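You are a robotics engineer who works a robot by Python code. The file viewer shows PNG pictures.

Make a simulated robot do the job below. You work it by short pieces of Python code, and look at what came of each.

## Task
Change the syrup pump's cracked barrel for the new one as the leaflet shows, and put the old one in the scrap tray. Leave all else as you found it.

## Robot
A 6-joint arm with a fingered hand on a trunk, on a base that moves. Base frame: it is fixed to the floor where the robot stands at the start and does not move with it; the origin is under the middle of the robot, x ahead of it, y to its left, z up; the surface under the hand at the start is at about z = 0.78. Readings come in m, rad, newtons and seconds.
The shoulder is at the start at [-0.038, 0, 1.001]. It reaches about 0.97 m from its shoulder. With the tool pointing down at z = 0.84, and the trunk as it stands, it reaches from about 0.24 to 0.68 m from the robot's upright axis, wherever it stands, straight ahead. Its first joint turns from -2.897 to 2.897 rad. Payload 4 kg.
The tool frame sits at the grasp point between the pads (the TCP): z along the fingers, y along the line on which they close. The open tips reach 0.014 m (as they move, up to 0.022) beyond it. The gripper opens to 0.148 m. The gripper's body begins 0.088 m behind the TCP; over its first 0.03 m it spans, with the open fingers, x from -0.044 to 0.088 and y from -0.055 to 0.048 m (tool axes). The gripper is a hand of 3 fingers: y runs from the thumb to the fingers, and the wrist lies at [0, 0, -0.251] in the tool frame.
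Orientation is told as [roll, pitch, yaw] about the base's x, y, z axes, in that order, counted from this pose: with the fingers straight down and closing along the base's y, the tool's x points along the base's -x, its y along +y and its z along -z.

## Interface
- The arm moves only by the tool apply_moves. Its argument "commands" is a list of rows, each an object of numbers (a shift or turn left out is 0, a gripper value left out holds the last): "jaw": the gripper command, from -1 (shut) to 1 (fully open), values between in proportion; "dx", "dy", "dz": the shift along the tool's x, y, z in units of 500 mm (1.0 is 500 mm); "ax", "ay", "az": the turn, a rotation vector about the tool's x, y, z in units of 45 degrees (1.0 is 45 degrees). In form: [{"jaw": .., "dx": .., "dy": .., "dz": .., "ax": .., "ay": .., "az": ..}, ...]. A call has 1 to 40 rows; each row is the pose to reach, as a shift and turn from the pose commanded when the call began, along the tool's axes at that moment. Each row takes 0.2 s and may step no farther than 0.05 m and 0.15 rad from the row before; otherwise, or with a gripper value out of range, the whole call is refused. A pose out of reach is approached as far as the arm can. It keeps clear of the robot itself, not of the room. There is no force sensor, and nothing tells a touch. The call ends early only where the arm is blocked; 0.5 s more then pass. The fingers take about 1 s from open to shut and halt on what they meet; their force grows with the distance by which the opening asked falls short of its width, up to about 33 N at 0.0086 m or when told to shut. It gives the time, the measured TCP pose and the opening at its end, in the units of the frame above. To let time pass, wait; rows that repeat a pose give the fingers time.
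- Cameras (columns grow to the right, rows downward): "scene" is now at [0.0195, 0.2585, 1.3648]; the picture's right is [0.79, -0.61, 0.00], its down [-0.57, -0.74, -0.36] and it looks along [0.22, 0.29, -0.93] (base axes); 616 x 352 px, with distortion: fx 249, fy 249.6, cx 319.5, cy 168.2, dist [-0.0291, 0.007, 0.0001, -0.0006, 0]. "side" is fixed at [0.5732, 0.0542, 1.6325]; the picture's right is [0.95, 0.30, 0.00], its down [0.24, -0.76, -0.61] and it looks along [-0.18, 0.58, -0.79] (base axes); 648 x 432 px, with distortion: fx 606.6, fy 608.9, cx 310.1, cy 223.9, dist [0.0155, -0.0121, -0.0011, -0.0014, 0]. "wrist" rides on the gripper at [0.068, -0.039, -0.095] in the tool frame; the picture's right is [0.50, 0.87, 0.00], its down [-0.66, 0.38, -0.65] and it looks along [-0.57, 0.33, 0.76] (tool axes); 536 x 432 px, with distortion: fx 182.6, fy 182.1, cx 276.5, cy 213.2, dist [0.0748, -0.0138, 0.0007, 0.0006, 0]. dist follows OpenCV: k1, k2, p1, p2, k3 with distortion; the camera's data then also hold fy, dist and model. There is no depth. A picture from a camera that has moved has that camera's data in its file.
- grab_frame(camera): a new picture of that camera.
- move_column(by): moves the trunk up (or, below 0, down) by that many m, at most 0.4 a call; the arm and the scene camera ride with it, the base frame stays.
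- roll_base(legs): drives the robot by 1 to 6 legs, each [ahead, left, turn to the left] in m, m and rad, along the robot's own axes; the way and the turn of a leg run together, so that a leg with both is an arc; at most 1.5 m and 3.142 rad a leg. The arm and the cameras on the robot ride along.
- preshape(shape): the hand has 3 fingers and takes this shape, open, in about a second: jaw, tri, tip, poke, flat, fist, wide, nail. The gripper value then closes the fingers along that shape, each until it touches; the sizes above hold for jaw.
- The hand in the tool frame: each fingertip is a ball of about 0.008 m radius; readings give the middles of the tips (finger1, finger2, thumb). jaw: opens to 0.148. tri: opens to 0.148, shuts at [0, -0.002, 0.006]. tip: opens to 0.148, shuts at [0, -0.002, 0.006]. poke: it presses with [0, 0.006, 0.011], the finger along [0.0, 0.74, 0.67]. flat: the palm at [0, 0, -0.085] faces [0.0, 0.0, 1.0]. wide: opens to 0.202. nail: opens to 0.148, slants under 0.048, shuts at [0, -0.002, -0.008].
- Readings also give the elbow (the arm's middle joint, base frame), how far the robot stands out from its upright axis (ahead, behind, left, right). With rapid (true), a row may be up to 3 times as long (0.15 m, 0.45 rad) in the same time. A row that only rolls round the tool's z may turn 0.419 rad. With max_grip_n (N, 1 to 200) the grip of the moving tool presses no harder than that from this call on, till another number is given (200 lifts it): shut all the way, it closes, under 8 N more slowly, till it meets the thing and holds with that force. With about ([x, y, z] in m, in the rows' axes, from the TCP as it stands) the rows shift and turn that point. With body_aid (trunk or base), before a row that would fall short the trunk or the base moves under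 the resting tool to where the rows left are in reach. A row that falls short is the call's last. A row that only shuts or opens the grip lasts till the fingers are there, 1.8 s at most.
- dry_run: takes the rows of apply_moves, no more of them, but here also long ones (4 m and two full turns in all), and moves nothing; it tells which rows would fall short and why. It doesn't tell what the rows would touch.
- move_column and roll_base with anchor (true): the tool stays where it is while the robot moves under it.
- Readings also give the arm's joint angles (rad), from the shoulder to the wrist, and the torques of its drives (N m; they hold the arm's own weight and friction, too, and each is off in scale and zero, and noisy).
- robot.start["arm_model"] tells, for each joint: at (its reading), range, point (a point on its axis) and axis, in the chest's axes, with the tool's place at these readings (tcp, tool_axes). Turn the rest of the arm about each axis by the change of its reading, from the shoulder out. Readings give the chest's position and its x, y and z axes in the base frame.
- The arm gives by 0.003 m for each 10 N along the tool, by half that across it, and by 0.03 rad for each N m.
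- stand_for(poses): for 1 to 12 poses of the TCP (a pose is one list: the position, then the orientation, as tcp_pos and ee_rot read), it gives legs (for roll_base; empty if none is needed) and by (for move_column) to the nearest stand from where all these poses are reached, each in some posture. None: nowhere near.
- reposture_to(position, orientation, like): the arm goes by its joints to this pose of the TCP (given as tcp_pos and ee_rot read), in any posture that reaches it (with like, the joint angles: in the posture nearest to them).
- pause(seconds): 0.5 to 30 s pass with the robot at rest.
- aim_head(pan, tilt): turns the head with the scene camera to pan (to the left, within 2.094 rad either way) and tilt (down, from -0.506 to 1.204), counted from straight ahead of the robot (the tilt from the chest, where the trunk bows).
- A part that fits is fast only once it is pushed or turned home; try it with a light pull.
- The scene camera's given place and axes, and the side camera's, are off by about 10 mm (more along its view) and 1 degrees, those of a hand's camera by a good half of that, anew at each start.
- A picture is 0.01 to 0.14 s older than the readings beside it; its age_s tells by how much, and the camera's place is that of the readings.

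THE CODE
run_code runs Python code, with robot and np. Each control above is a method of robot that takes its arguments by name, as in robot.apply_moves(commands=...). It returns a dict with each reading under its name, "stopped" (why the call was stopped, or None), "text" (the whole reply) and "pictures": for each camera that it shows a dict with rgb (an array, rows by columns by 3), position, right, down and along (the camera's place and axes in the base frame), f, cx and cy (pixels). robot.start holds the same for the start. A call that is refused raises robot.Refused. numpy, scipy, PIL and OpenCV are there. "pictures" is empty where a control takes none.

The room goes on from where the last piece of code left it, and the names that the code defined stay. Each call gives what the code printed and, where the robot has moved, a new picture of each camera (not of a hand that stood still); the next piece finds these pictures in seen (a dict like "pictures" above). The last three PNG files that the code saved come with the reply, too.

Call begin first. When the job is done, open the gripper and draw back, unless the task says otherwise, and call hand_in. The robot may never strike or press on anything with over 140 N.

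Request:
begin()

```text
The code runs in /workdir/runs/start0.
time: 0.0
tcp_pos: [0.2978, 0.174, 1.0695]
ee_rot: [0.0, 0.001, -0.002]
finger_gap: 0.1478
shape: jaw
fingertips: [[0.0712, 0.0418, 0.006], [-0.0705, 0.0414, 0.0066], [0.0001, -0.0816, 0.0062]]
joint angles: [-0.581, -0.178, 0.0, 1.847, -0.112, 1.309, -0.969]
joint torques: [-0.67, -12.86, 0.03, -6.0, -0.04, 0.03, -0.02]
elbow: [0.0128, -0.0168, 1.3727]
trunk travel left (down, up): [-0.15, 0.167]
robot x, y, heading: [-0.0016, -0.0011, 0.001]
stands out: [0.381, 0.316, 0.409, 0.26]
chest position: [-0.0678, -0.0003, 1.0072]
chest axes: [[0.9806, 0.0, -0.196], [0.0, 1.0, 0.0], [0.196, 0.0, 0.9806]]
head pan, tilt: [0.911, 1.201]
at 0 s; pictures: scene, wrist, side
```

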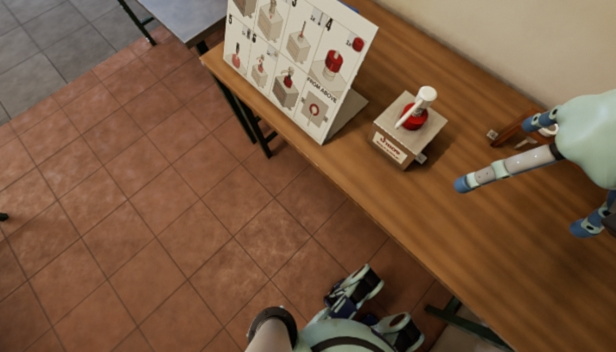

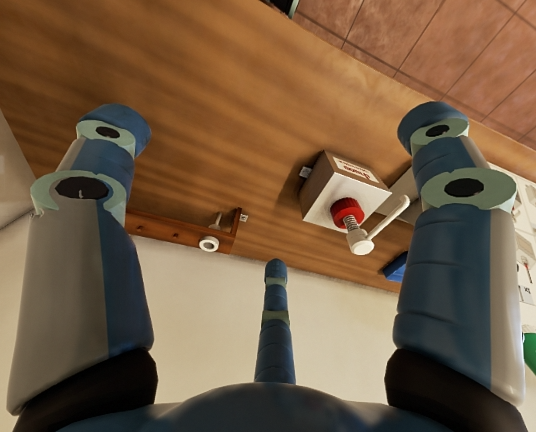

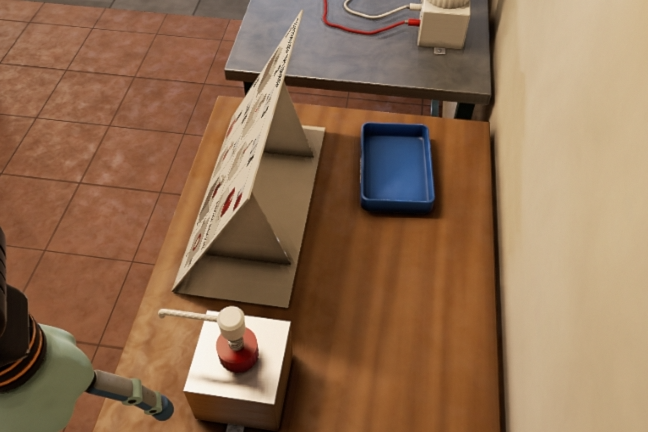

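```python
import json
from PIL import Image
s=robot.start
for k,v in s.items():
    if k not in('pictures','text'): print(k,v)
for k,p in s['pictures'].items():
    print(k,{a:b for a,b in p.items() if a!='rgb'})
    im=Image.fromarray(p['rgb']); im.resize((im.width*3,im.height*3),Image.LANCZOS).save(f'{k}0.png')
print([a for a in dir(robot) if not a.startswith('_')])
```

```text
stopped None
time 0.0
tcp_pos [0.2978, 0.174, 1.0695]
ee_rot [0.0, 0.001, -0.002]
finger_gap 0.1478
shape jaw
fingertips [[0.0712, 0.0418, 0.006], [-0.0705, 0.0414, 0.0066], [0.0001, -0.0816, 0.0062]]
joint angles [-0.581, -0.178, 0.0, 1.847, -0.112, 1.309, -0.969]
joint torques [-0.67, -12.86, 0.03, -6.0, -0.04, 0.03, -0.02]
elbow [0.0128, -0.0168, 1.3727]
trunk travel left (down, up) [-0.15, 0.167]
robot x, y, heading [-0.0016, -0.0011, 0.001]
stands out [0.381, 0.316, 0.409, 0.26]
chest position [-0.0678, -0.0003, 1.0072]
chest axes [[0.9806, 0.0, -0.196], [0.0, 1.0, 0.0], [0.196, 0.0, 0.9806]]
head pan, tilt [0.911, 1.201]
arm_model {'at': [-0.58137, -0.17785, 0.0, 1.84691, -0.1117, 1.30847, -0.96918], 'range': [[-2.86234, 2.86234], [-1.46608, 2.05949], [0.0, 0.0], [0.03491, 2.56563], [-2.86234, 2.86234], [-2.00713, 2.00713], [-3.00197, 3.00197]], 'point': [[0.03, 0.0, -0.1675], [0.03, 0.0, 0.0], [0.0134, -0.0109, 0.1105], [0.0059, -0.0158, 0.3752], [0.101, 0.0467, 0.4022], [0.2965, 0.1751, 0.3792], [0.3102, 0.1751, 0.3105]], 'axis': [[0.0, 0.0, -1.0], [-0.5492, 0.8357, 0.0], [0.0, 0.0, 0.0], [-0.5492, 0.8357, 0.0], [0.8317, 0.5465, -0.0981], [-0.5549, 0.8245, -0.111], [0.1961, 0.0, -0.9806]], 'slides': [False, False, False, False, False, False, False], 'tcp': [0.3457, 0.1751, 0.1333], 'tool_axes': [[-0.9806, 0.0001, -0.1961], [0.0001, 1.0, 0.0001], [0.1961, 0.0, -0.9806]]}
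scene {'position': array([0.0195, 0.2585, 1.3648]), 'right': array([ 0.7903, -0.6128,  0.    ]), 'down': array([-0.5711, -0.7366, -0.3624]), 'along': array([ 0.222 ,  0.2864, -0.932 ]), 'f': 249.0, 'cx': 319.5, 'cy': 168.2, 'fy': 249.6, 'dist': array([-0.0291,  0.007 ,  0.0001, -0.0006,  0.    ]), 'model': 'radial', 'age_s': 0.035}
wrist {'position': array([0.2315, 0.1363, 1.1642]), 'right': array([-0.5004,  0.8658, -0.001 ]), 'down': array([0.656 , 0.38  , 0.6521]), 'along': array([ 0.5649,  0.3257, -0.7582]), 'f': 182.6, 'cx': 276.5, 'cy': 213.2, 'fy': 182.1, 'dist': array([ 0.0748, -0.0138,  0.0007,  0.0006,  0.    ]), 'model': 'radial', 'age_s': 0.026}
side {'position': array([0.5732, 0.0542, 1.6325]), 'right': array([0.9546, 0.2977, 0.    ]), 'down': array([ 0.2365, -0.7582, -0.6076]), 'along': array([-0.1809,  0.5801, -0.7942]), 'f': 606.6, 'cx': 310.1, 'cy': 223.9, 'fy': 608.9, 'dist': array([ 0.0155, -0.0121, -0.0011, -0.0014,  0.    ]), 'model': 'radial', 'age_s': 0.047}
['Refused', 'start']
at 0 s; pictures: scene0.png, wrist0.png, side0.png
```

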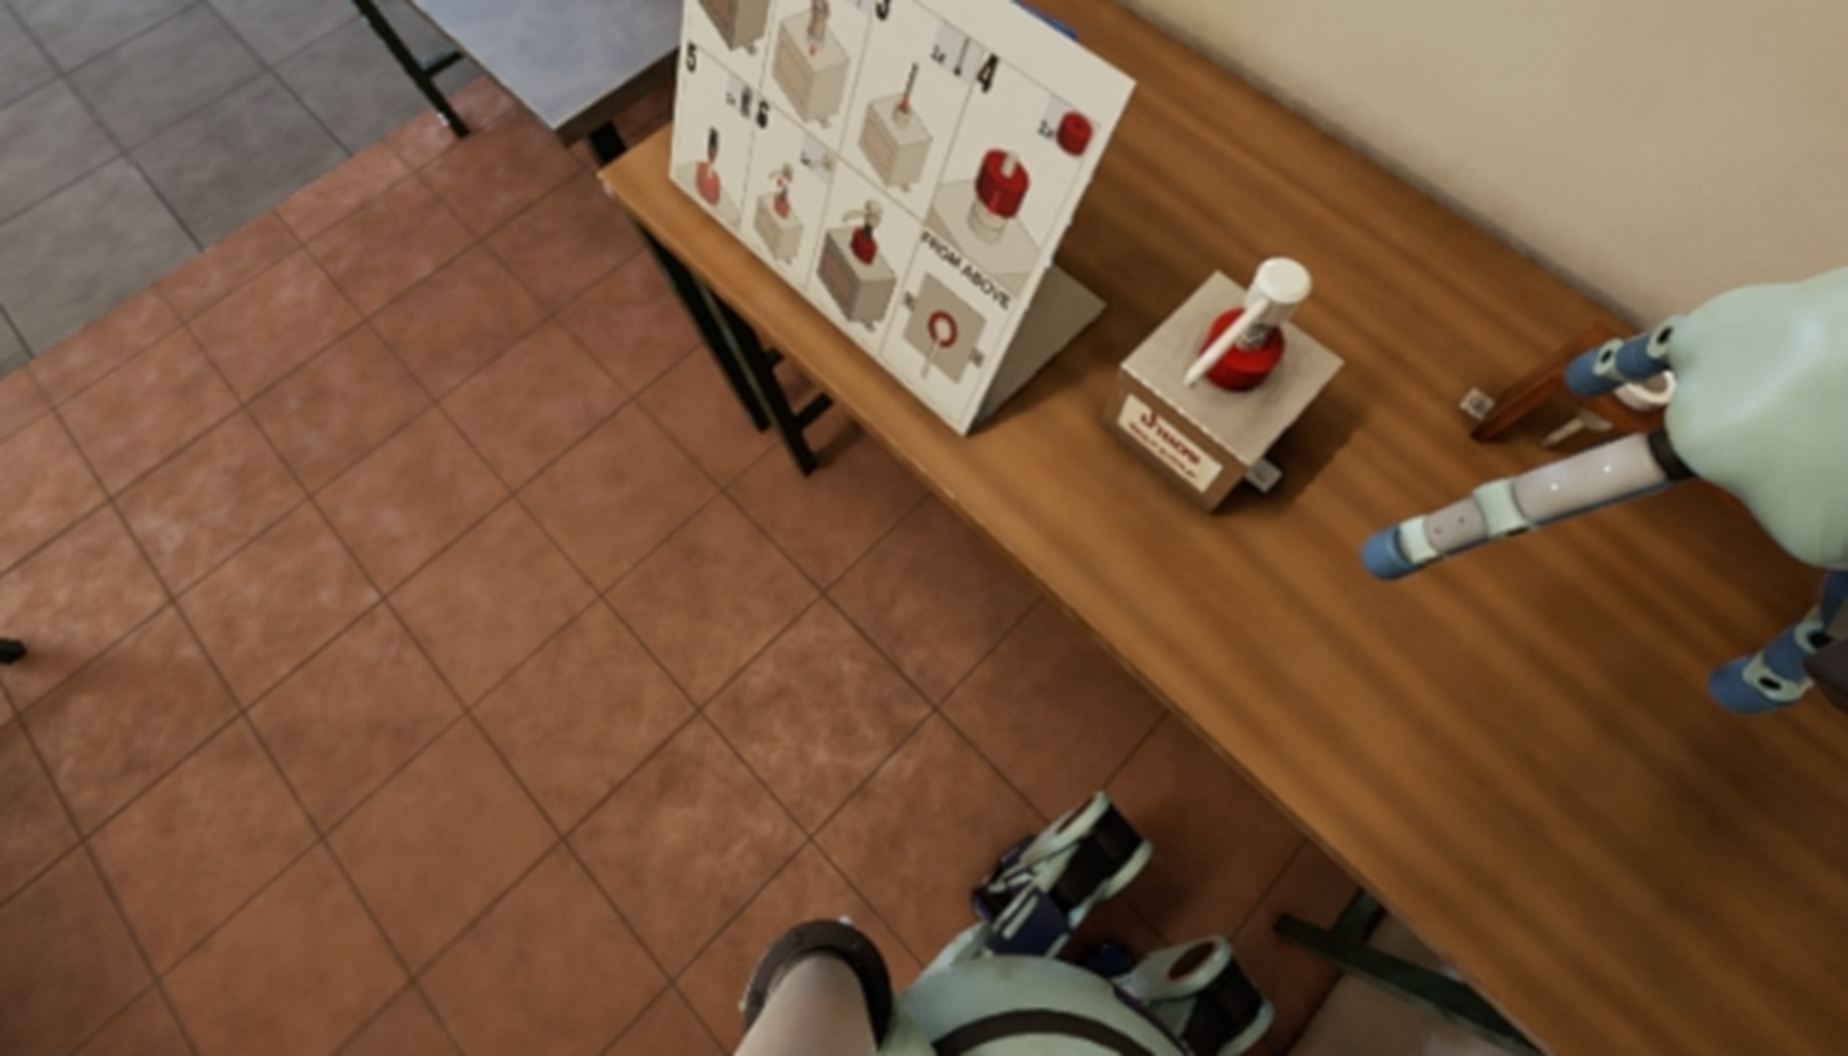

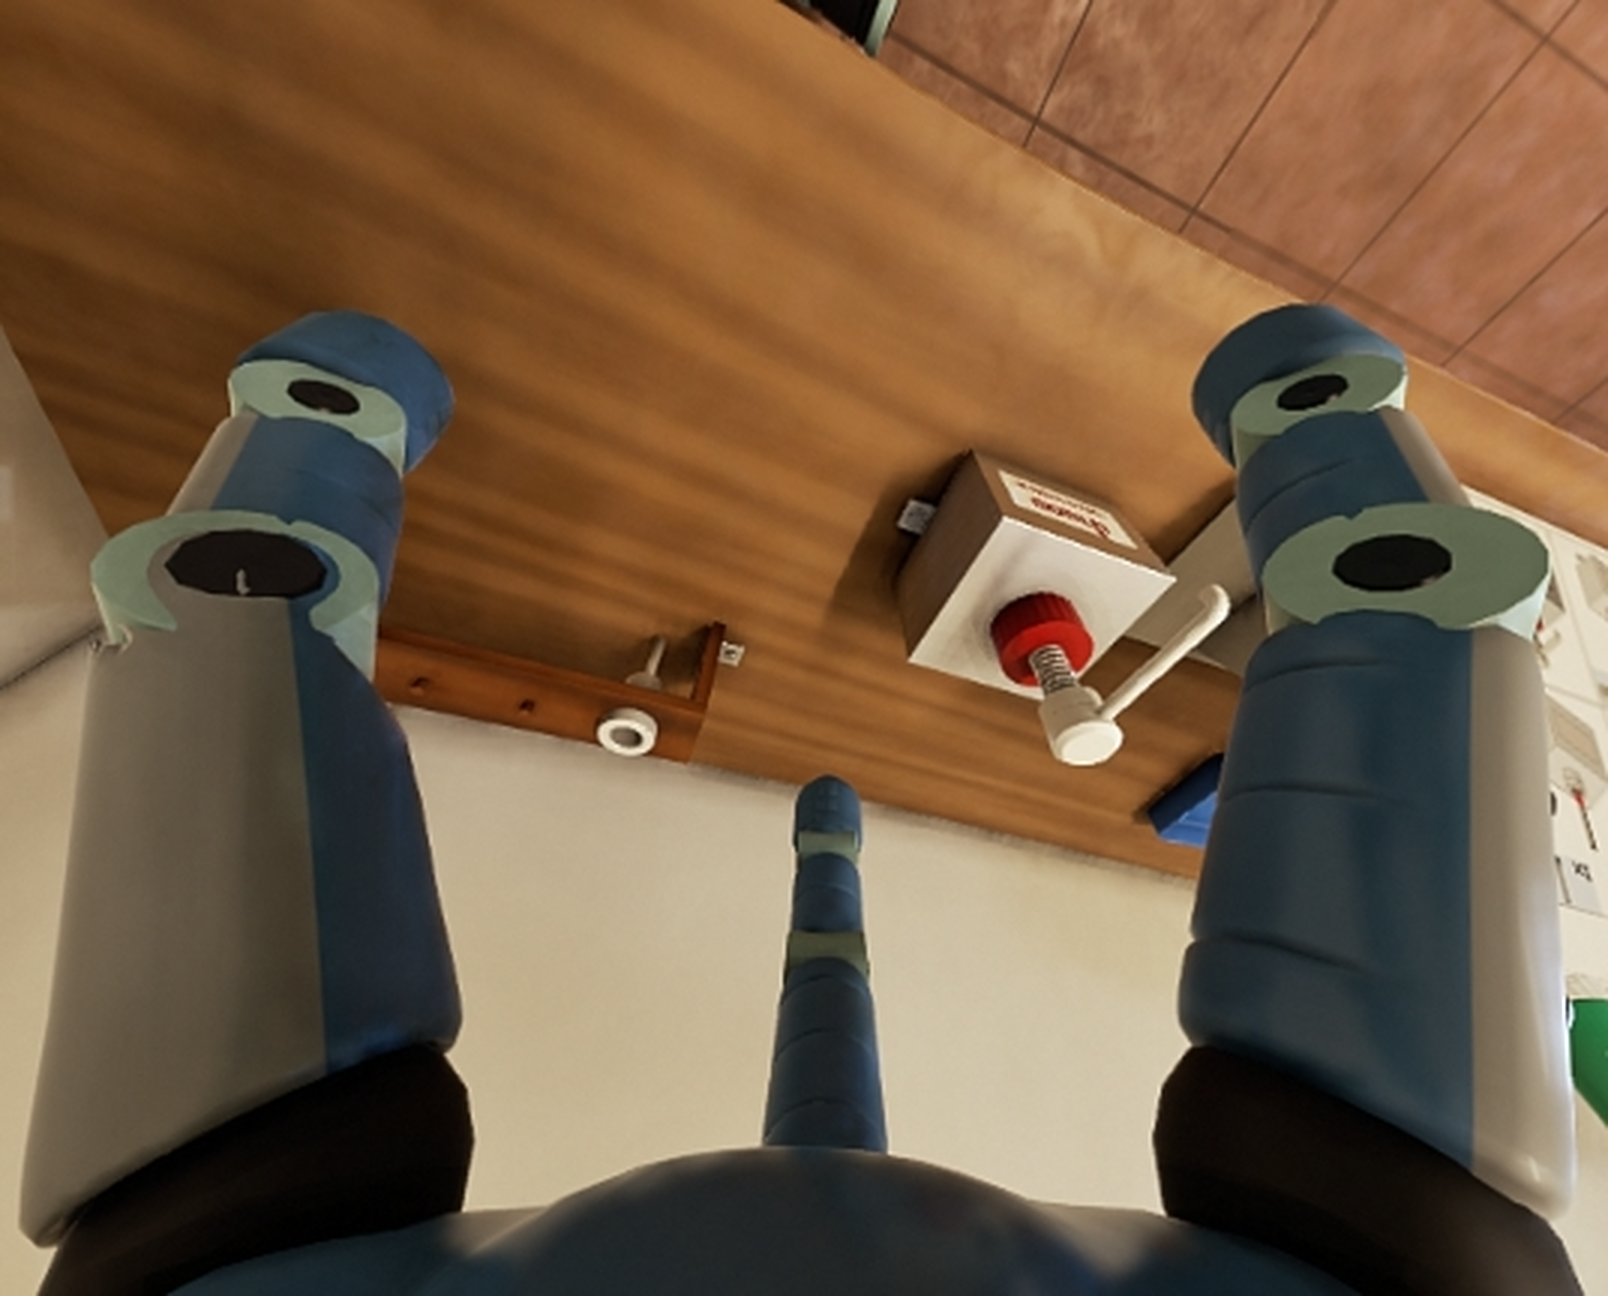

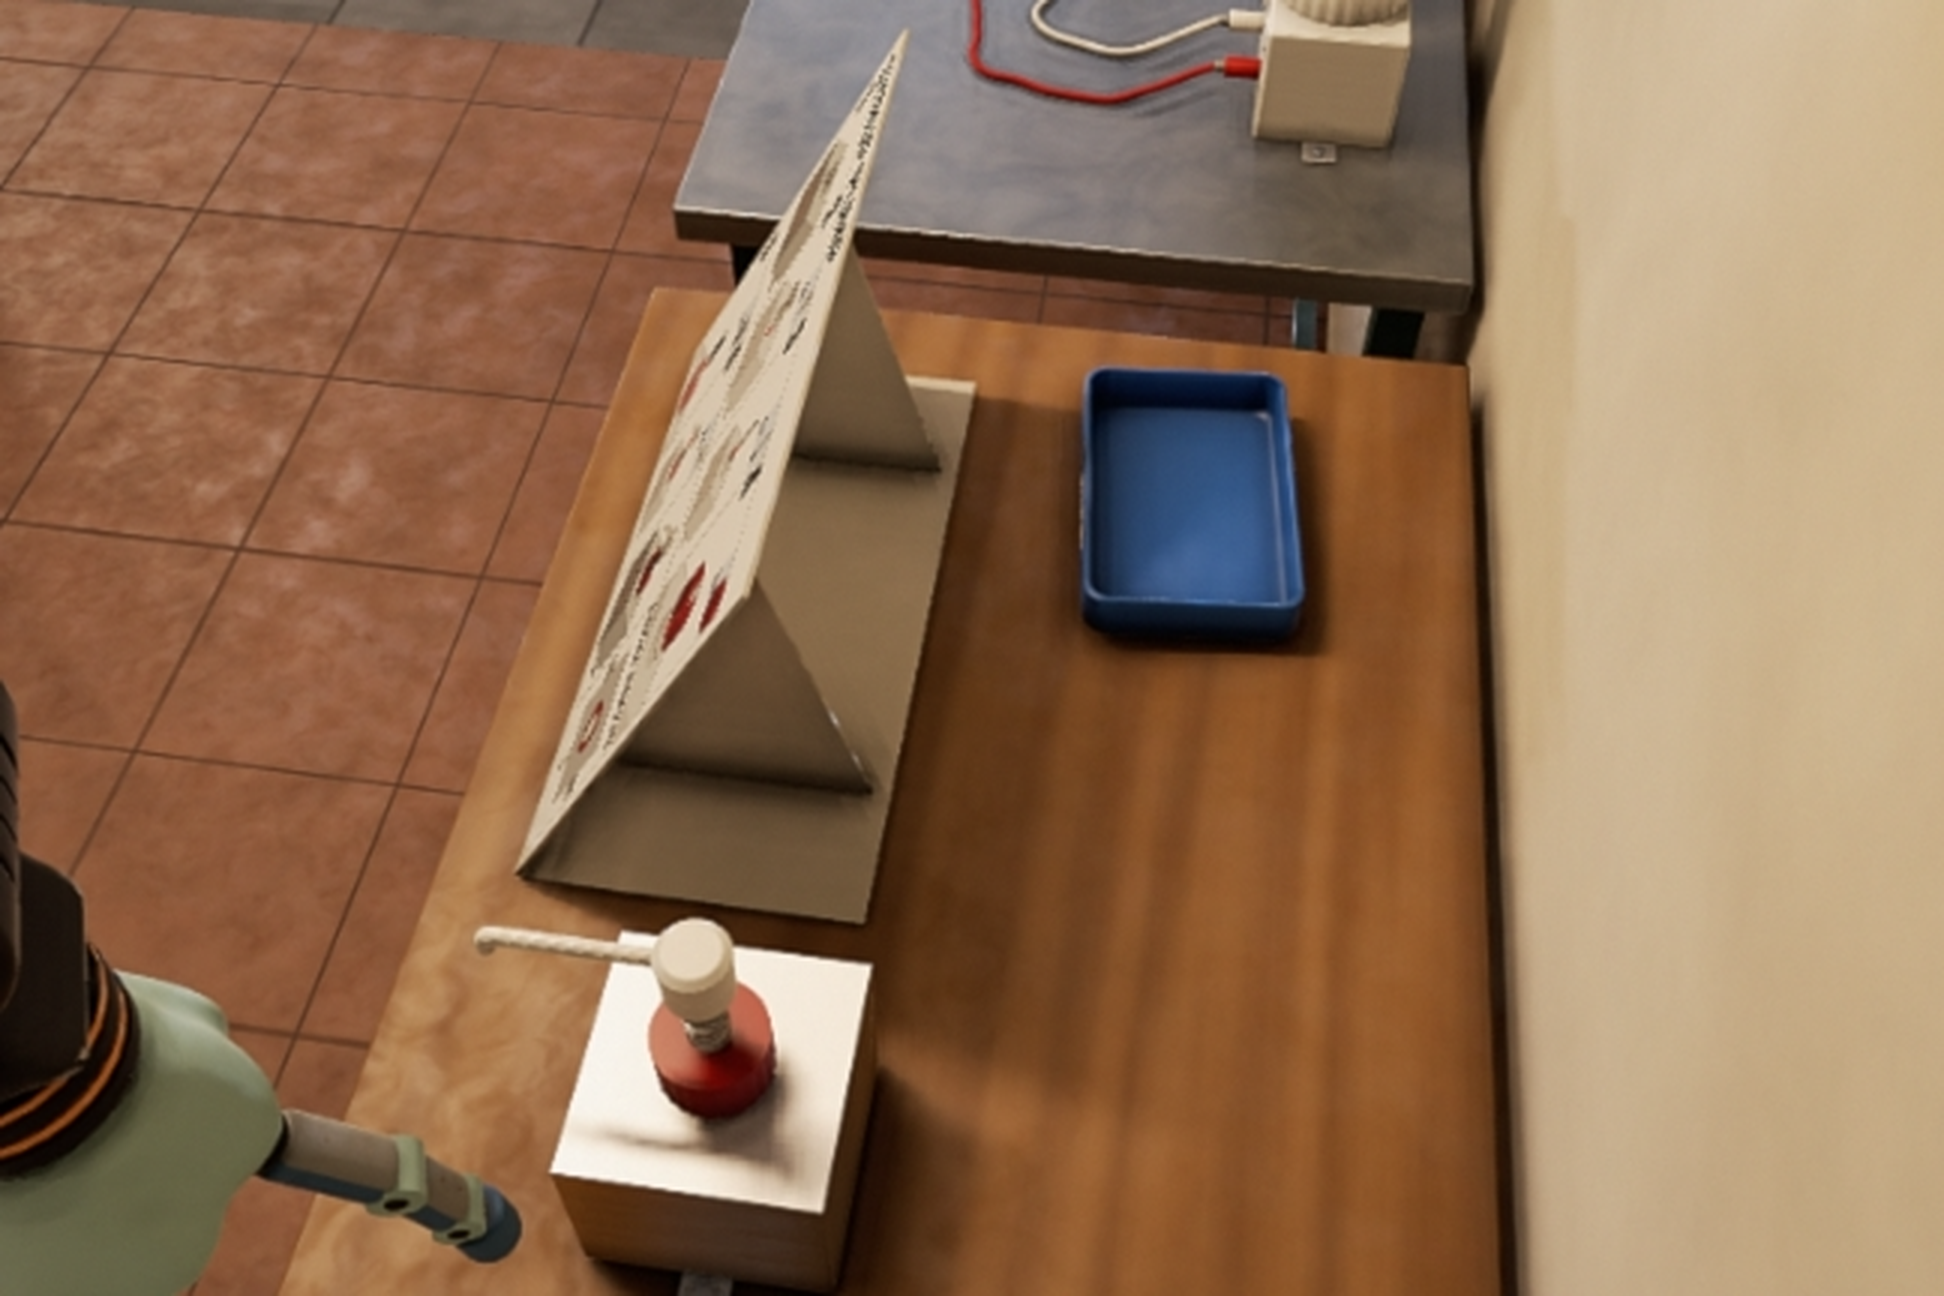

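```python
import cv2
from scipy.spatial.transform import Rotation as Rot
np.set_printoptions(precision=4,suppress=True)
def K(p): return np.array([[p['f'],0,p['cx']],[0,p.get('fy',p['f']),p['cy']],[0,0,1.]])
def ray(p,u,v):
    n=cv2.undistortPointsIter(np.array([[[u,v]]],float),K(p),np.array(p['dist'],float),None,None,(cv2.TERM_CRITERIA_COUNT|cv2.TERM_CRITERIA_EPS,100,1e-9))[0,0]
    d=n[0]*np.array(p['right'])+n[1]*np.array(p['down'])+np.array(p['along'])
    return np.array(p['position']),d/np.linalg.norm(d)
def atz(p,u,v,z):
    o,d=ray(p,u,v); return o+d*(z-o[2])/d[2]
def proj(p,X):
    X=np.atleast_2d(np.array(X,float))-p['position']
    c=np.stack([X@p['right'],X@p['down'],X@p['along']],1)
    return cv2.projectPoints(c,np.zeros(3),np.zeros(3),K(p),np.array(p['dist'],float))[0][:,0].squeeze()
def tri(obs):
    A=np.zeros((3,3));b=np.zeros(3);rs=[]
    for p,u,v in obs:
        o,d=ray(p,u,v);M=np.eye(3)-np.outer(d,d);A+=M;b+=M@o;rs.append((o,M))
    X=np.linalg.solve(A,b)
    return X,[float(np.linalg.norm(M@(X-o))) for o,M in rs]
def crop(p,x0,y0,x1,y1,s,name,grid=0):
    from PIL import ImageDraw
    im=Image.fromarray(p['rgb']).crop((x0,y0,x1,y1)).resize(((x1-x0)*s,(y1-y0)*s),Image.BICUBIC)
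    if grid:
        d=ImageDraw.Draw(im)
        for x in range((x0//grid+1)*grid,x1,grid):
            d.line([((x-x0+.5)*s,0),((x-x0+.5)*s,10)],fill=(0,255,255)); d.text(((x-x0+.5)*s+2,10),str(x),fill=(0,255,255))
        for y in range((y0//grid+1)*grid,y1,grid):
            d.line([(0,(y-y0+.5)*s),(10,(y-y0+.5)*s)],fill=(0,255,255)); d.text((12,(y-y0+.5)*s-5),str(y),fill=(0,255,255))
    im.save(name)
P0=s['pictures']
sc,wr,sd=P0['scene'],P0['wrist'],P0['side']
print('head',tri([(sc,427,93),(wr,363,247),(sd,231,317)]))
print('tip',tri([(sc,396.5,127),(wr,405,199),(sd,161,312)]))
print('box corner',tri([(sc,373,122),(wr,391,192),(sd,207,311)]))
print('box corner',tri([(sc,414,155),(wr,334,173),(sd,184,390)]))
print('box corner',tri([(sc,447,120),(wr,303,220),(sd,274,404)]))
print('leaflet bot',tri([(sc,322,144),(sd,172,291)]))
print('leaflet top',tri([(sc,378,28),(sd,250,198)]))
print('table corner',tri([(sc,200,58),(sd,217,96)]))
for uv in [(362,124),(428,125),(434,203),(362,200),(489,122),(500,430),(217,96),(93,430)]: print(uv,atz(sd,*uv,0.78))
print(atz(wr,209,244,0.88))
r=robot.aim_head(pan=1.1,tilt=0.65)
print(r['text'])
```

```text
head (array([0.3705, 0.3742, 0.9716]), [0.002114148796204137, 0.0037453321076388, 0.0032318831109473777])
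tip (array([0.2793, 0.3599, 0.9586]), [0.001693436156535476, 0.003880469838515472, 0.0029789362508201786])
box corner (array([0.302 , 0.4234, 0.868 ]), [0.0036369596499368734, 0.004884524283340331, 0.004106783042723551])
box corner (array([0.3213, 0.3066, 0.8643]), [0.002728179303805182, 0.0013450140252929555, 0.0026827986778477564])
box corner (array([0.4414, 0.3218, 0.8705]), [0.003131641510577604, 0.002911464600294514, 0.002811492114645465])
leaflet bot (array([0.2047, 0.4837, 0.7794]), [0.00409888417259929, 0.004098884172599019])
leaflet top (array([0.351 , 0.5094, 1.0356]), [0.0019292685879353857, 0.0019292685879355115])
table corner (array([0.0906, 0.9441, 0.7815]), [0.003486234975968913, 0.0034862349759689744])
(362, 124) [0.4038 0.95   0.78  ]
(428, 125) [0.5318 0.9867 0.78  ]
(434, 203) [0.5798 0.7893 0.78  ]
(362, 200) [0.4531 0.7573 0.78  ]
(489, 122) [0.6482 1.032  0.78  ]
(500, 430) [0.742  0.4096 0.78  ]
(217, 96) [0.0917 0.9407 0.78  ]
(93, 430) [0.1968 0.2402 0.78  ]
[0.6071 0.1681 0.88  ]
time: 1.4
tcp_pos: [0.2978, 0.174, 1.0695]
ee_rot: [0.0, 0.001, -0.002]
finger_gap: 0.1478
shape: jaw
fingertips: [[0.0712, 0.0418, 0.006], [-0.0705, 0.0414, 0.0066], [0.0001, -0.0816, 0.0062]]
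joint angles: [-0.581, -0.178, 0.0, 1.847, -0.112, 1.309, -0.969]
joint torques: [-0.46, -13.03, 0.0, -5.95, -0.05, -0.01, 0.0]
elbow: [0.0128, -0.0168, 1.3727]
trunk travel left (down, up): [-0.15, 0.167]
robot x, y, heading: [-0.0016, -0.0011, 0.001]
stands out: [0.381, 0.316, 0.408, 0.26]
chest position: [-0.0678, -0.0003, 1.0072]
chest axes: [[0.9806, 0.0, -0.196], [0.0, 1.0, 0.0], [0.196, 0.0, 0.9806]]
head pan, tilt: [1.1, 0.651]
at 1 s; pictures: scene, wrist, side
```

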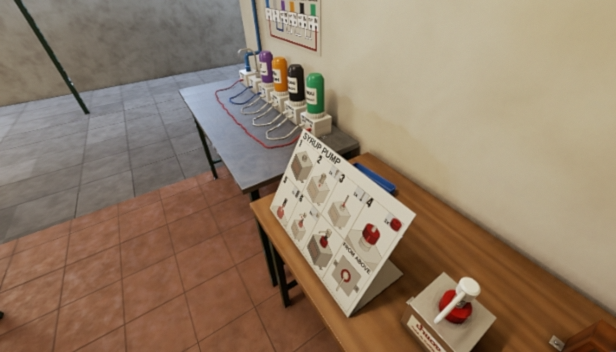

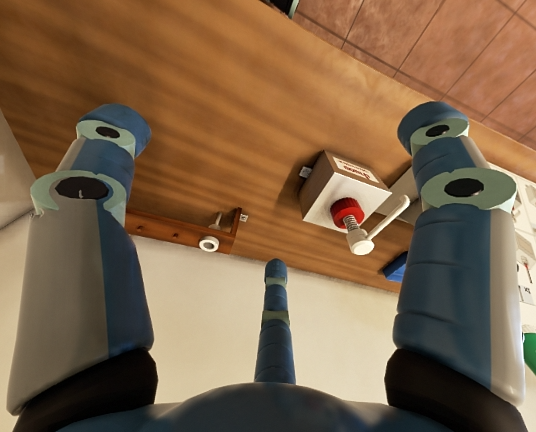

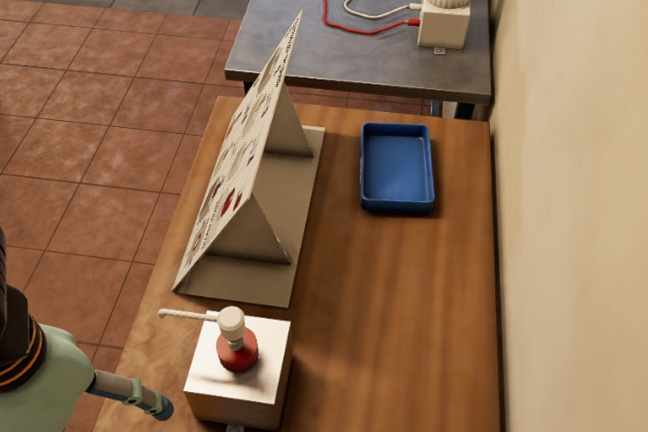

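```python
crop(seen['scene'],255,115,430,325,6,'a.png')
r=robot.aim_head(pan=-0.3,tilt=0.8)
p=r['pictures']['scene']; crop(p,0,0,616,352,3,'b.png')
r=robot.aim_head(pan=-1.3,tilt=0.6)
p=r['pictures']['scene']; crop(p,0,0,616,352,2,'c.png')
r=robot.aim_head(pan=2.0,tilt=0.9)
```

```text
Traceback (most recent call last):
  File "code3", line 4, in <module>
    p=r['pictures']['scene']; crop(p,0,0,616,352,3,'b.png')
      ~~~~~~~~~~~~~^^^^^^^^^
KeyError: 'scene'
at 3 s; pictures: scene, wrist, side, a.png
```

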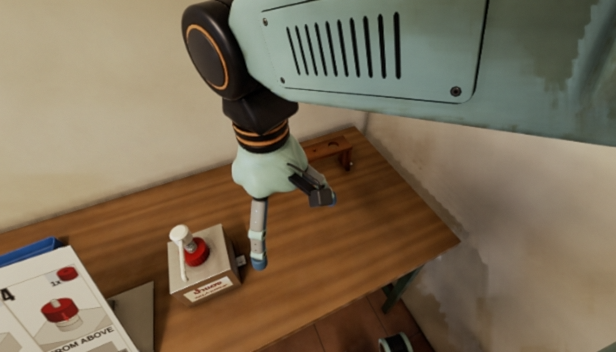

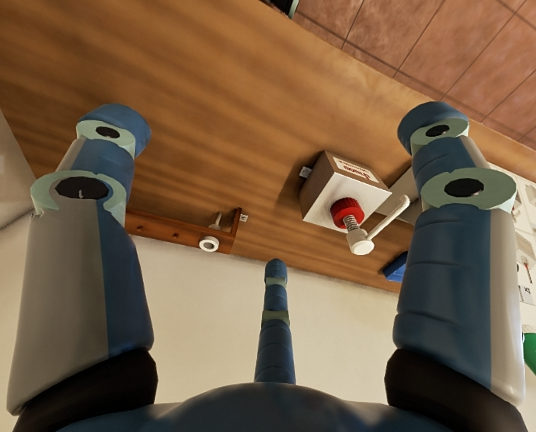

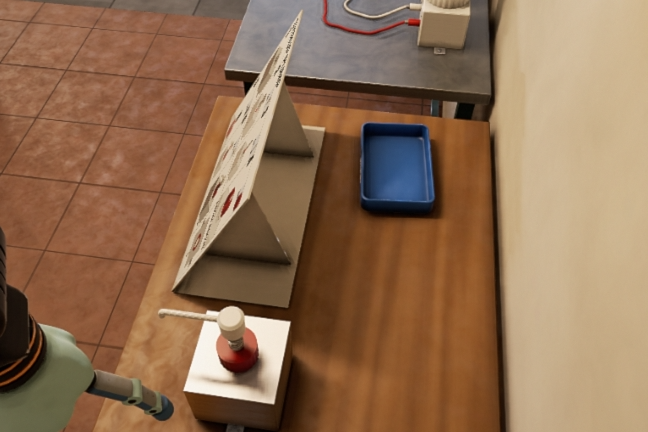

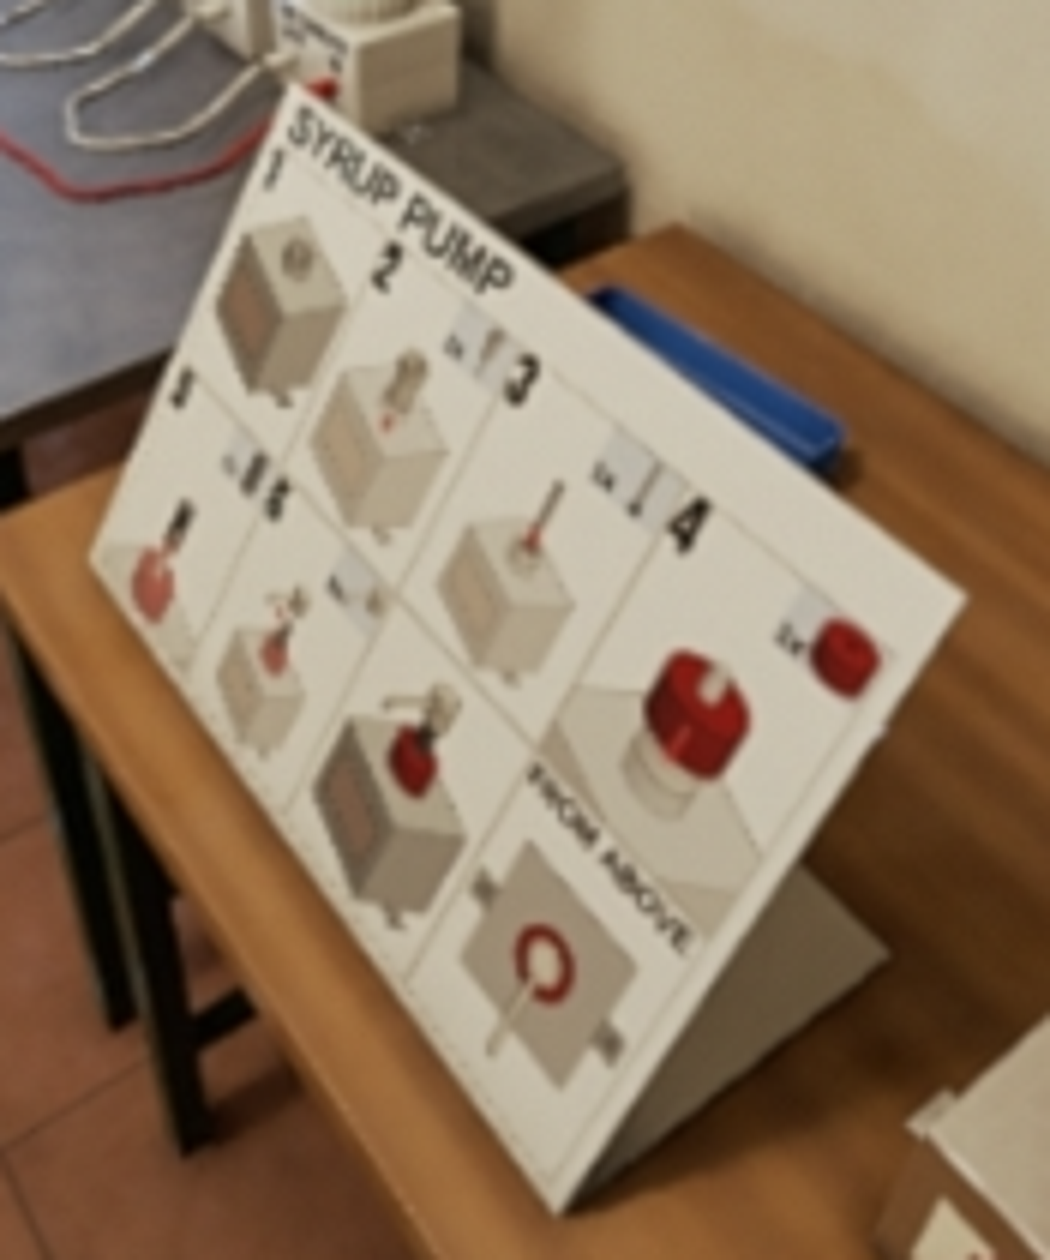

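```python
def G(c):
    r=robot.grab_frame(camera=c); return r['pictures'][c]
for i,(pan,tilt) in enumerate([(-1.2,0.9),(2.05,0.8),(0.3,1.2)]):
    robot.aim_head(pan=pan,tilt=tilt)
    p=G('scene'); crop(p,0,0,616,352,2,f'l{i}.png'); globals()[f'L{i}']=p
```

```text
at 10 s; pictures: scene, wrist, side, l0.png, l1.png, l2.png
```

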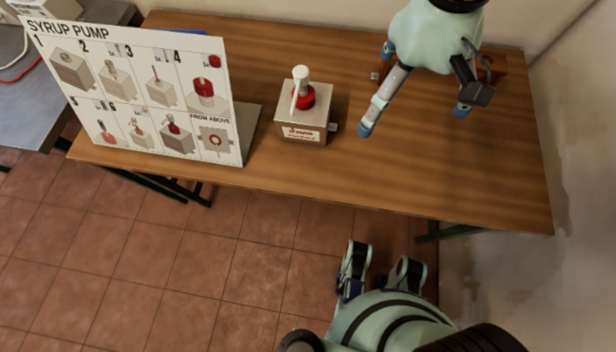

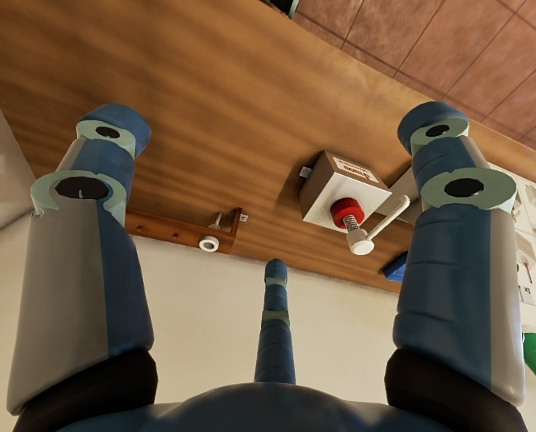

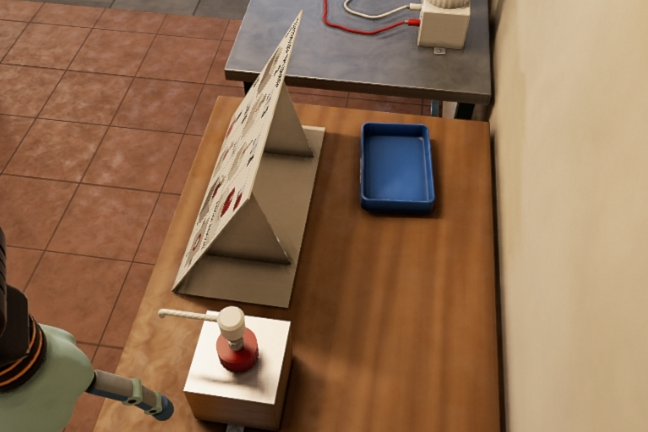

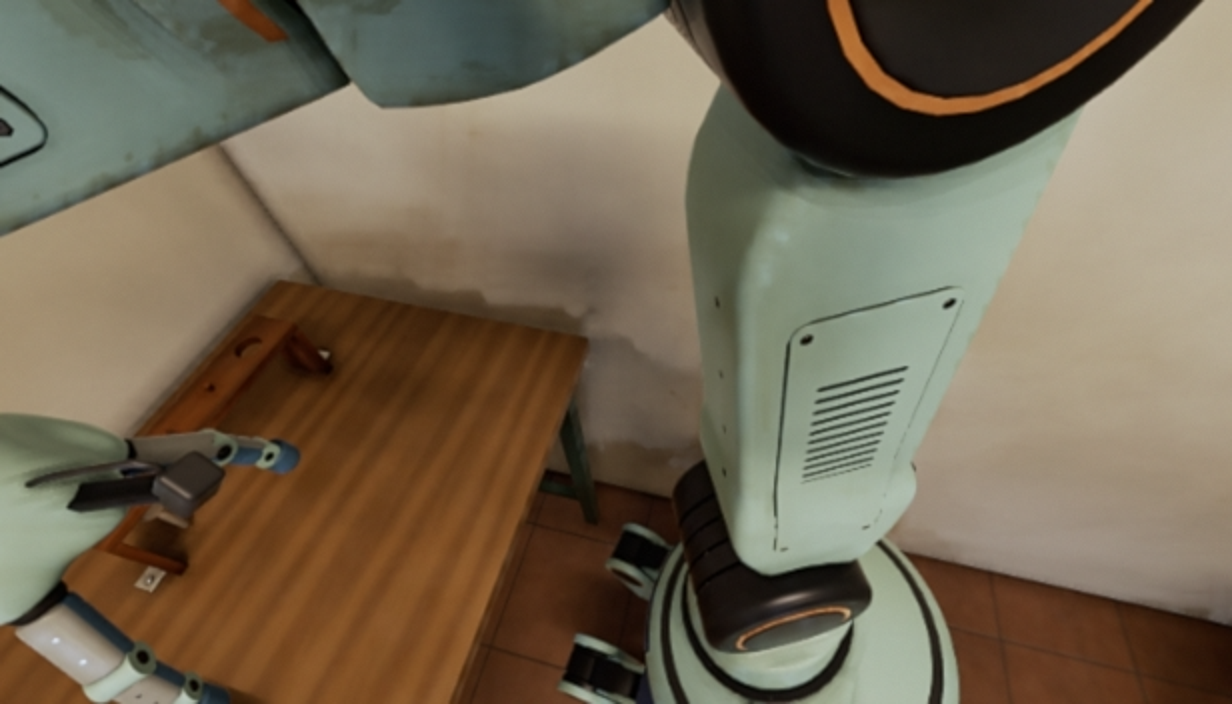

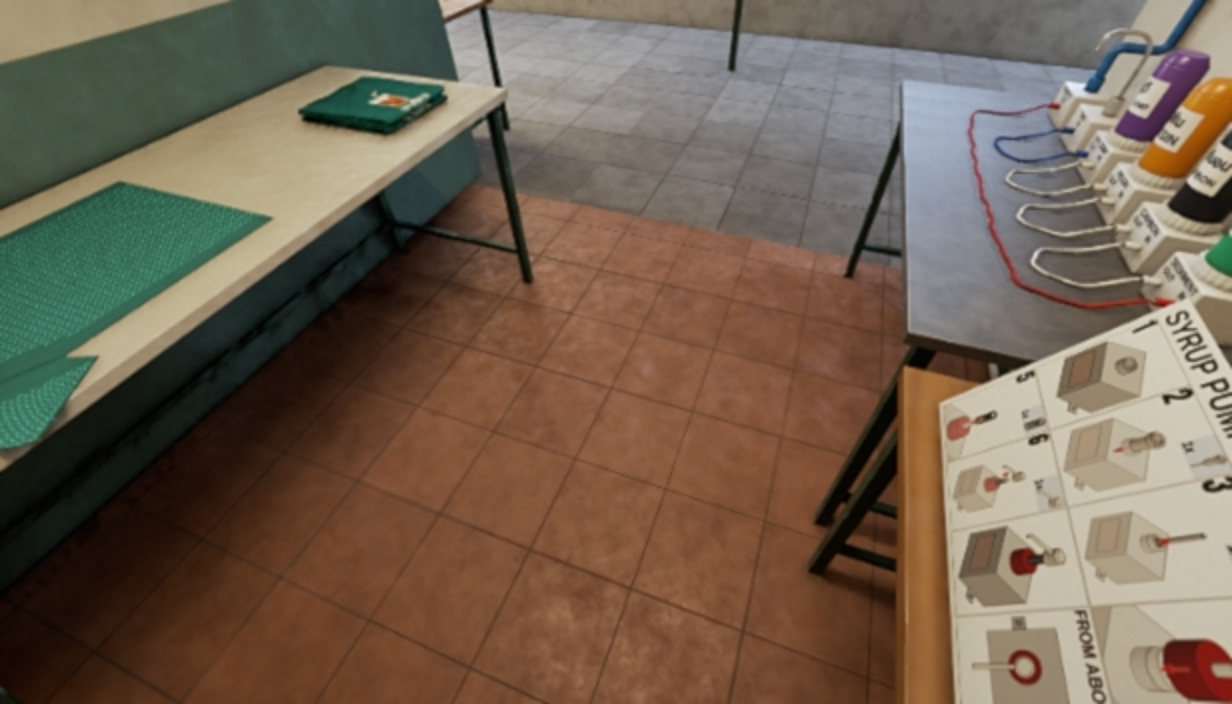

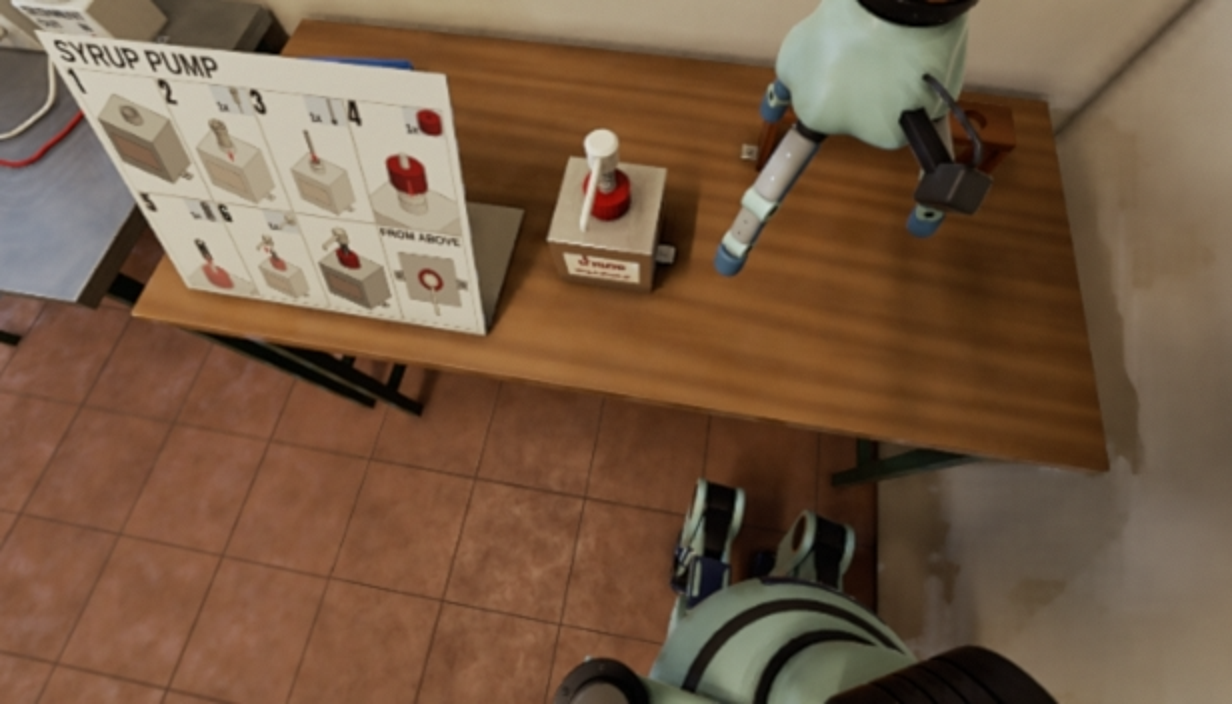

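```python
print('opp table',atz(L1,252,45,0.75),atz(L1,0,232,0.75),'leg',atz(L1,264,141,0), 'our leg',atz(L1,408,286,0))
print('our table',atz(L2,554,235,0.78),atz(L2,523,50,0.78),atz(L2,66,158,0.78),atz(L2,151,10,0.78))
print('legs',atz(L2,416,240,0),atz(L2,210,206,0))
print('feet',atz(L2,360,241,0.03),atz(L2,415,257,0.03))
R0=np.diag([-1.,1,-1])
def Rof(e): return Rot.from_euler('xyz',e).as_matrix()@R0
def eof(R): return Rot.from_matrix(R@R0.T).as_euler('xyz')
class S: pass
st=S(); st.r=None
def upd(r,reset=True):
    st.r=r; st.p=np.array(r['tcp_pos'],float); st.R=Rof(r['ee_rot'])
    if reset: st.cp=st.p.copy(); st.cR=st.R.copy()
    return r
def show(r=None):
    r=r or st.r
    print('t',r['time'],'tcp',r['tcp_pos'],'rot',r['ee_rot'],'gap',r['finger_gap'],'stopped',r['stopped'])
    print('  q',r['joint angles'],'tau',r['joint torques'],'base',r['robot x, y, heading'])
def rows_for(wps,step=0.03,astep=0.1,jaw=None,hold=0):
    # wps: list of (pos,R) absolute; relative to tracked commanded pose
    rows=[];p,R=st.cp,st.cR
    for (q,Q) in wps:
        q=np.array(q,float); rv=Rot.from_matrix(R.T@Q).as_rotvec()
        n=max(1,int(np.ceil(max(np.linalg.norm(q-p)/step,np.linalg.norm(rv)/astep)-1e-6)))
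        for i in range(1,n+1):
            pi=p+(q-p)*i/n; Ri=R@Rot.from_rotvec(rv*i/n).as_matrix()
            rows.append((pi,Ri))
        p,R=q,Q
    rows+= [rows[-1]]*hold
    return rows
def rel(rows,jaw=None):
    out=[]
    for pi,Ri in rows:
        d=st.cR.T@(pi-st.cp)/0.5; a=Rot.from_matrix(st.cR.T@Ri).as_rotvec()/(np.pi/4)
        row=dict(dx=float(d[0]),dy=float(d[1]),dz=float(d[2]),ax=float(a[0]),ay=float(a[1]),az=float(a[2]))
        if jaw is not None: row['jaw']=float(jaw)
        out.append(row)
    return out
def path(wps,step=0.03,astep=0.1,jaw=None,hold=0,quiet=False,**kw):
    rows=rows_for(wps,step,astep,hold=hold)
    while rows:
        n=min(40,len(rows))
        while Rot.from_matrix(st.cR.T@rows[n-1][1]).magnitude()>2.8 or any(Rot.from_matrix(st.cR.T@x[1]).magnitude()>2.8 for x in rows[:n]): n-=1
        ch,rows=rows[:n],rows[n:]
        r=robot.apply_moves(commands=rel(ch,jaw),**kw)
        if r['stopped']:
            upd(r,True); print('STOPPED',r['stopped']); print(r['text']); return r
        upd(r,False); st.cp,st.cR=ch[-1][0].copy(),ch[-1][1].copy()
    if not quiet: show(); print('  err mm',(st.p-st.cp)*1000,'rot err',Rot.from_matrix(st.R@st.cR.T).as_rotvec())
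    return r
def go(p=None,R=None,**kw):
    return path([(st.cp if p is None else p, st.cR if R is None else R)],**kw)
def dry(wps):
    r=robot.dry_run(commands=rel(rows_for(wps,0.2,0.8))); print(r['text']); return r
def Rz(a): return Rot.from_euler('z',a).as_matrix()
def down(yaw): return Rz(yaw)@R0
upd(robot.pause(seconds=0.5)); show()
```

```text
opp table [-1.3319  1.7023  0.75  ] [-1.068   0.1777  0.75  ] leg [-1.2705  1.5641  0.    ] our leg [0.1455 0.9306 0.    ]
our table [ 0.2623 -0.2759  0.78  ] [ 0.836  -0.2025  0.78  ] [0.0888 0.939  0.78  ] [0.6435 1.0231 0.78  ]
legs [ 0.3117 -0.2255  0.    ] [0.1522 0.9034 0.    ]
feet [0.2152 0.0628 0.03  ] [ 0.2211 -0.2247  0.03  ]
t 10.8 tcp [0.2977, 0.174, 1.0695] rot [0.0, 0.001, -0.002] gap 0.1478 stopped None
  q [-0.581, -0.178, 0.0, 1.847, -0.112, 1.309, -0.969] tau [-0.55, -12.9, -0.05, -5.89, -0.06, -0.05, 0.02] base [-0.0016, -0.0011, 0.001]
at 11 s; pictures: scene, wrist, side
```

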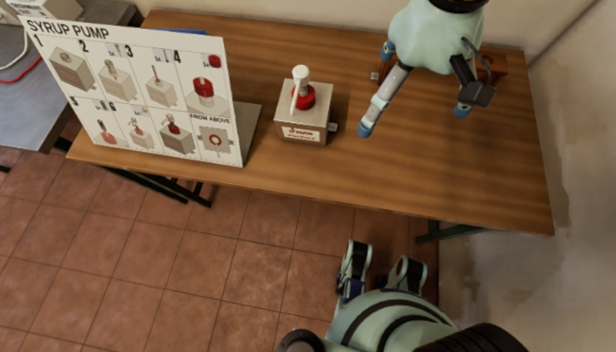

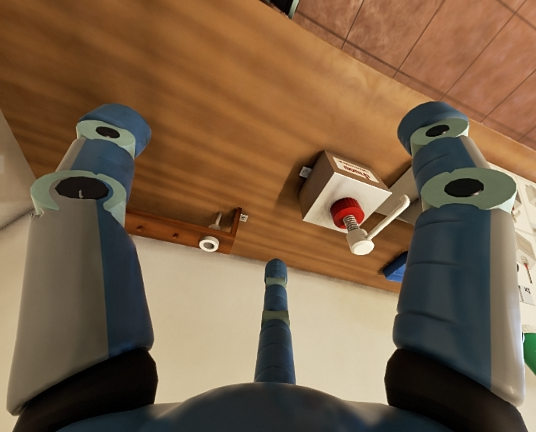

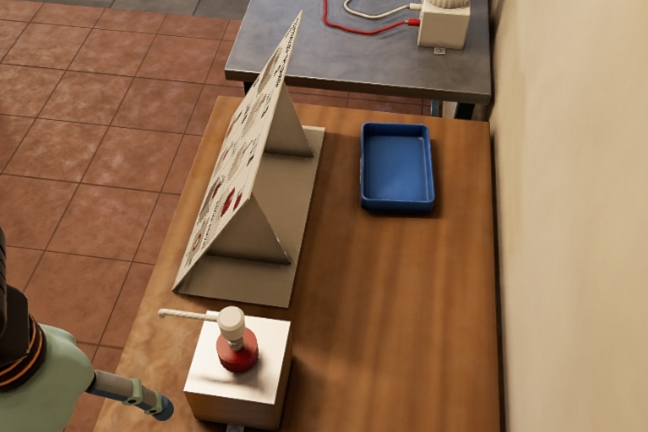

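```python
upd(robot.roll_base(legs=[[-0.28,0.15,0],[-0.06,0.42,0.15]])); show()
robot.aim_head(pan=-0.2,tilt=0.6)
```

```text
t 16.7 tcp [-0.1081, 0.7703, 1.0698] rot [-0.001, 0.0, 0.16] gap 0.1478 stopped None
  q [-0.581, -0.178, 0.0, 1.847, -0.112, 1.309, -0.969] tau [-0.35, -13.04, -0.01, -5.84, 0.02, -0.08, -0.04] base [-0.3722, 0.5535, 0.16]
at 18 s; pictures: scene, wrist, side
```

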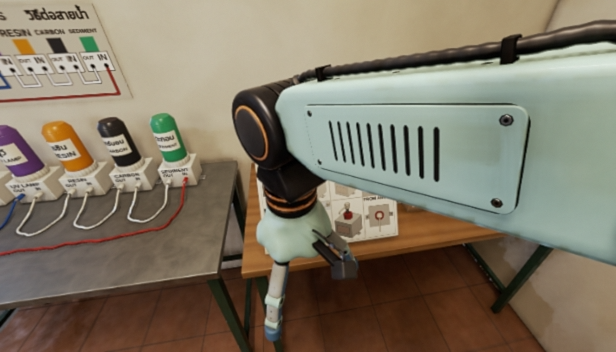

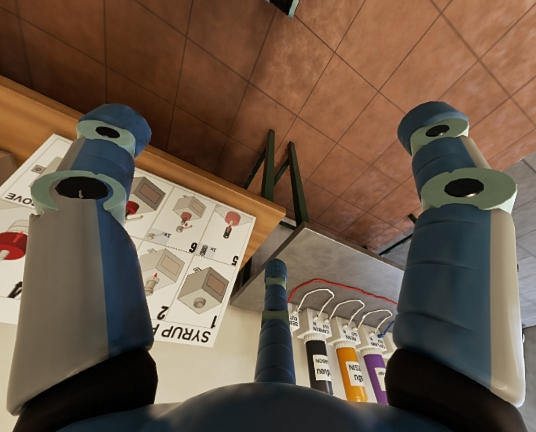

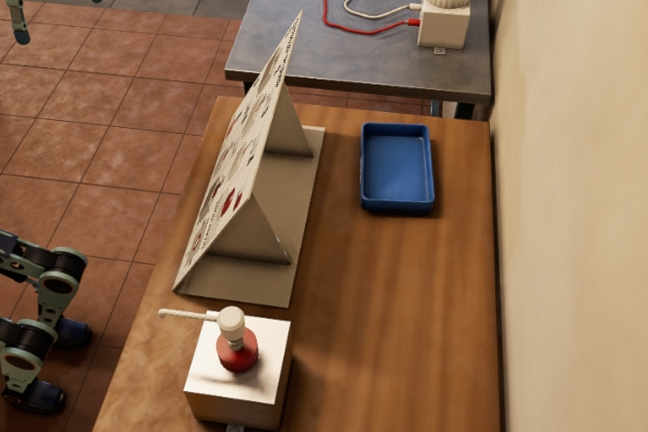

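```python
TH=0.15
ex=np.array([np.cos(TH),np.sin(TH),0]); ey=np.array([-np.sin(TH),np.cos(TH),0]); ez=np.array([0,0,1.])
LB=np.array([0.2047,0.4837,0.779]); Lu=0.5*ex+0.866*ez; Ln=-0.866*ex+0.5*ez
CAM=np.array([0.068,-0.039,-0.095])
Rl=Rot.from_rotvec(-ey*np.radians(50)).as_matrix()@down(TH-0.523)
print(Rl[:,2])
def lpose(a,b,d=0.17):
    c=LB+ey*a+Lu*b+Ln*d
    return c-Rl@CAM
def rect(p,O,U,V,w,h,res,name=None):
    nx,ny=int(w/res),int(h/res)
    gx,gy=np.meshgrid(np.arange(nx)*res,np.arange(ny)*res)
    X=O+gx.reshape(-1,1)*U+gy.reshape(-1,1)*V
    Xc=X-p['position']; c=np.stack([Xc@p['right'],Xc@p['down'],Xc@p['along']],1)
    x=c[:,0]/c[:,2];y=c[:,1]/c[:,2];r2=x*x+y*y;k1,k2,p1,p2,k3=p['dist']
    f=1+k1*r2+k2*r2*r2
    u=(x*f+2*p1*x*y+p2*(r2+2*x*x))*p['f']+p['cx']; v=(y*f+p1*(r2+2*y*y)+2*p2*x*y)*p['fy']+p['cy']
    bad=(c[:,2]<=0)|(r2>4.5); u[bad]=-10
    im=cv2.remap(p['rgb'],u.reshape(ny,nx).astype('f4'),v.reshape(ny,nx).astype('f4'),cv2.INTER_CUBIC)
    if name: Image.fromarray(im).save(name)
    return im
print(lpose(0.21,0.16,0.25))
dry([(lpose(0.21,0.16,0.25),Rl)])
```

```text
[ 0.7574  0.1145 -0.6428]
[0.1602 0.6892 1.0415]
every row is in reach
fingertips at the last pose, as now bent (base frame): [[0.129, 0.758, 1.006], [0.218, 0.699, 1.1], [0.151, 0.617, 1.006]]
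at 18 s; pictures: scene, wrist, side
```

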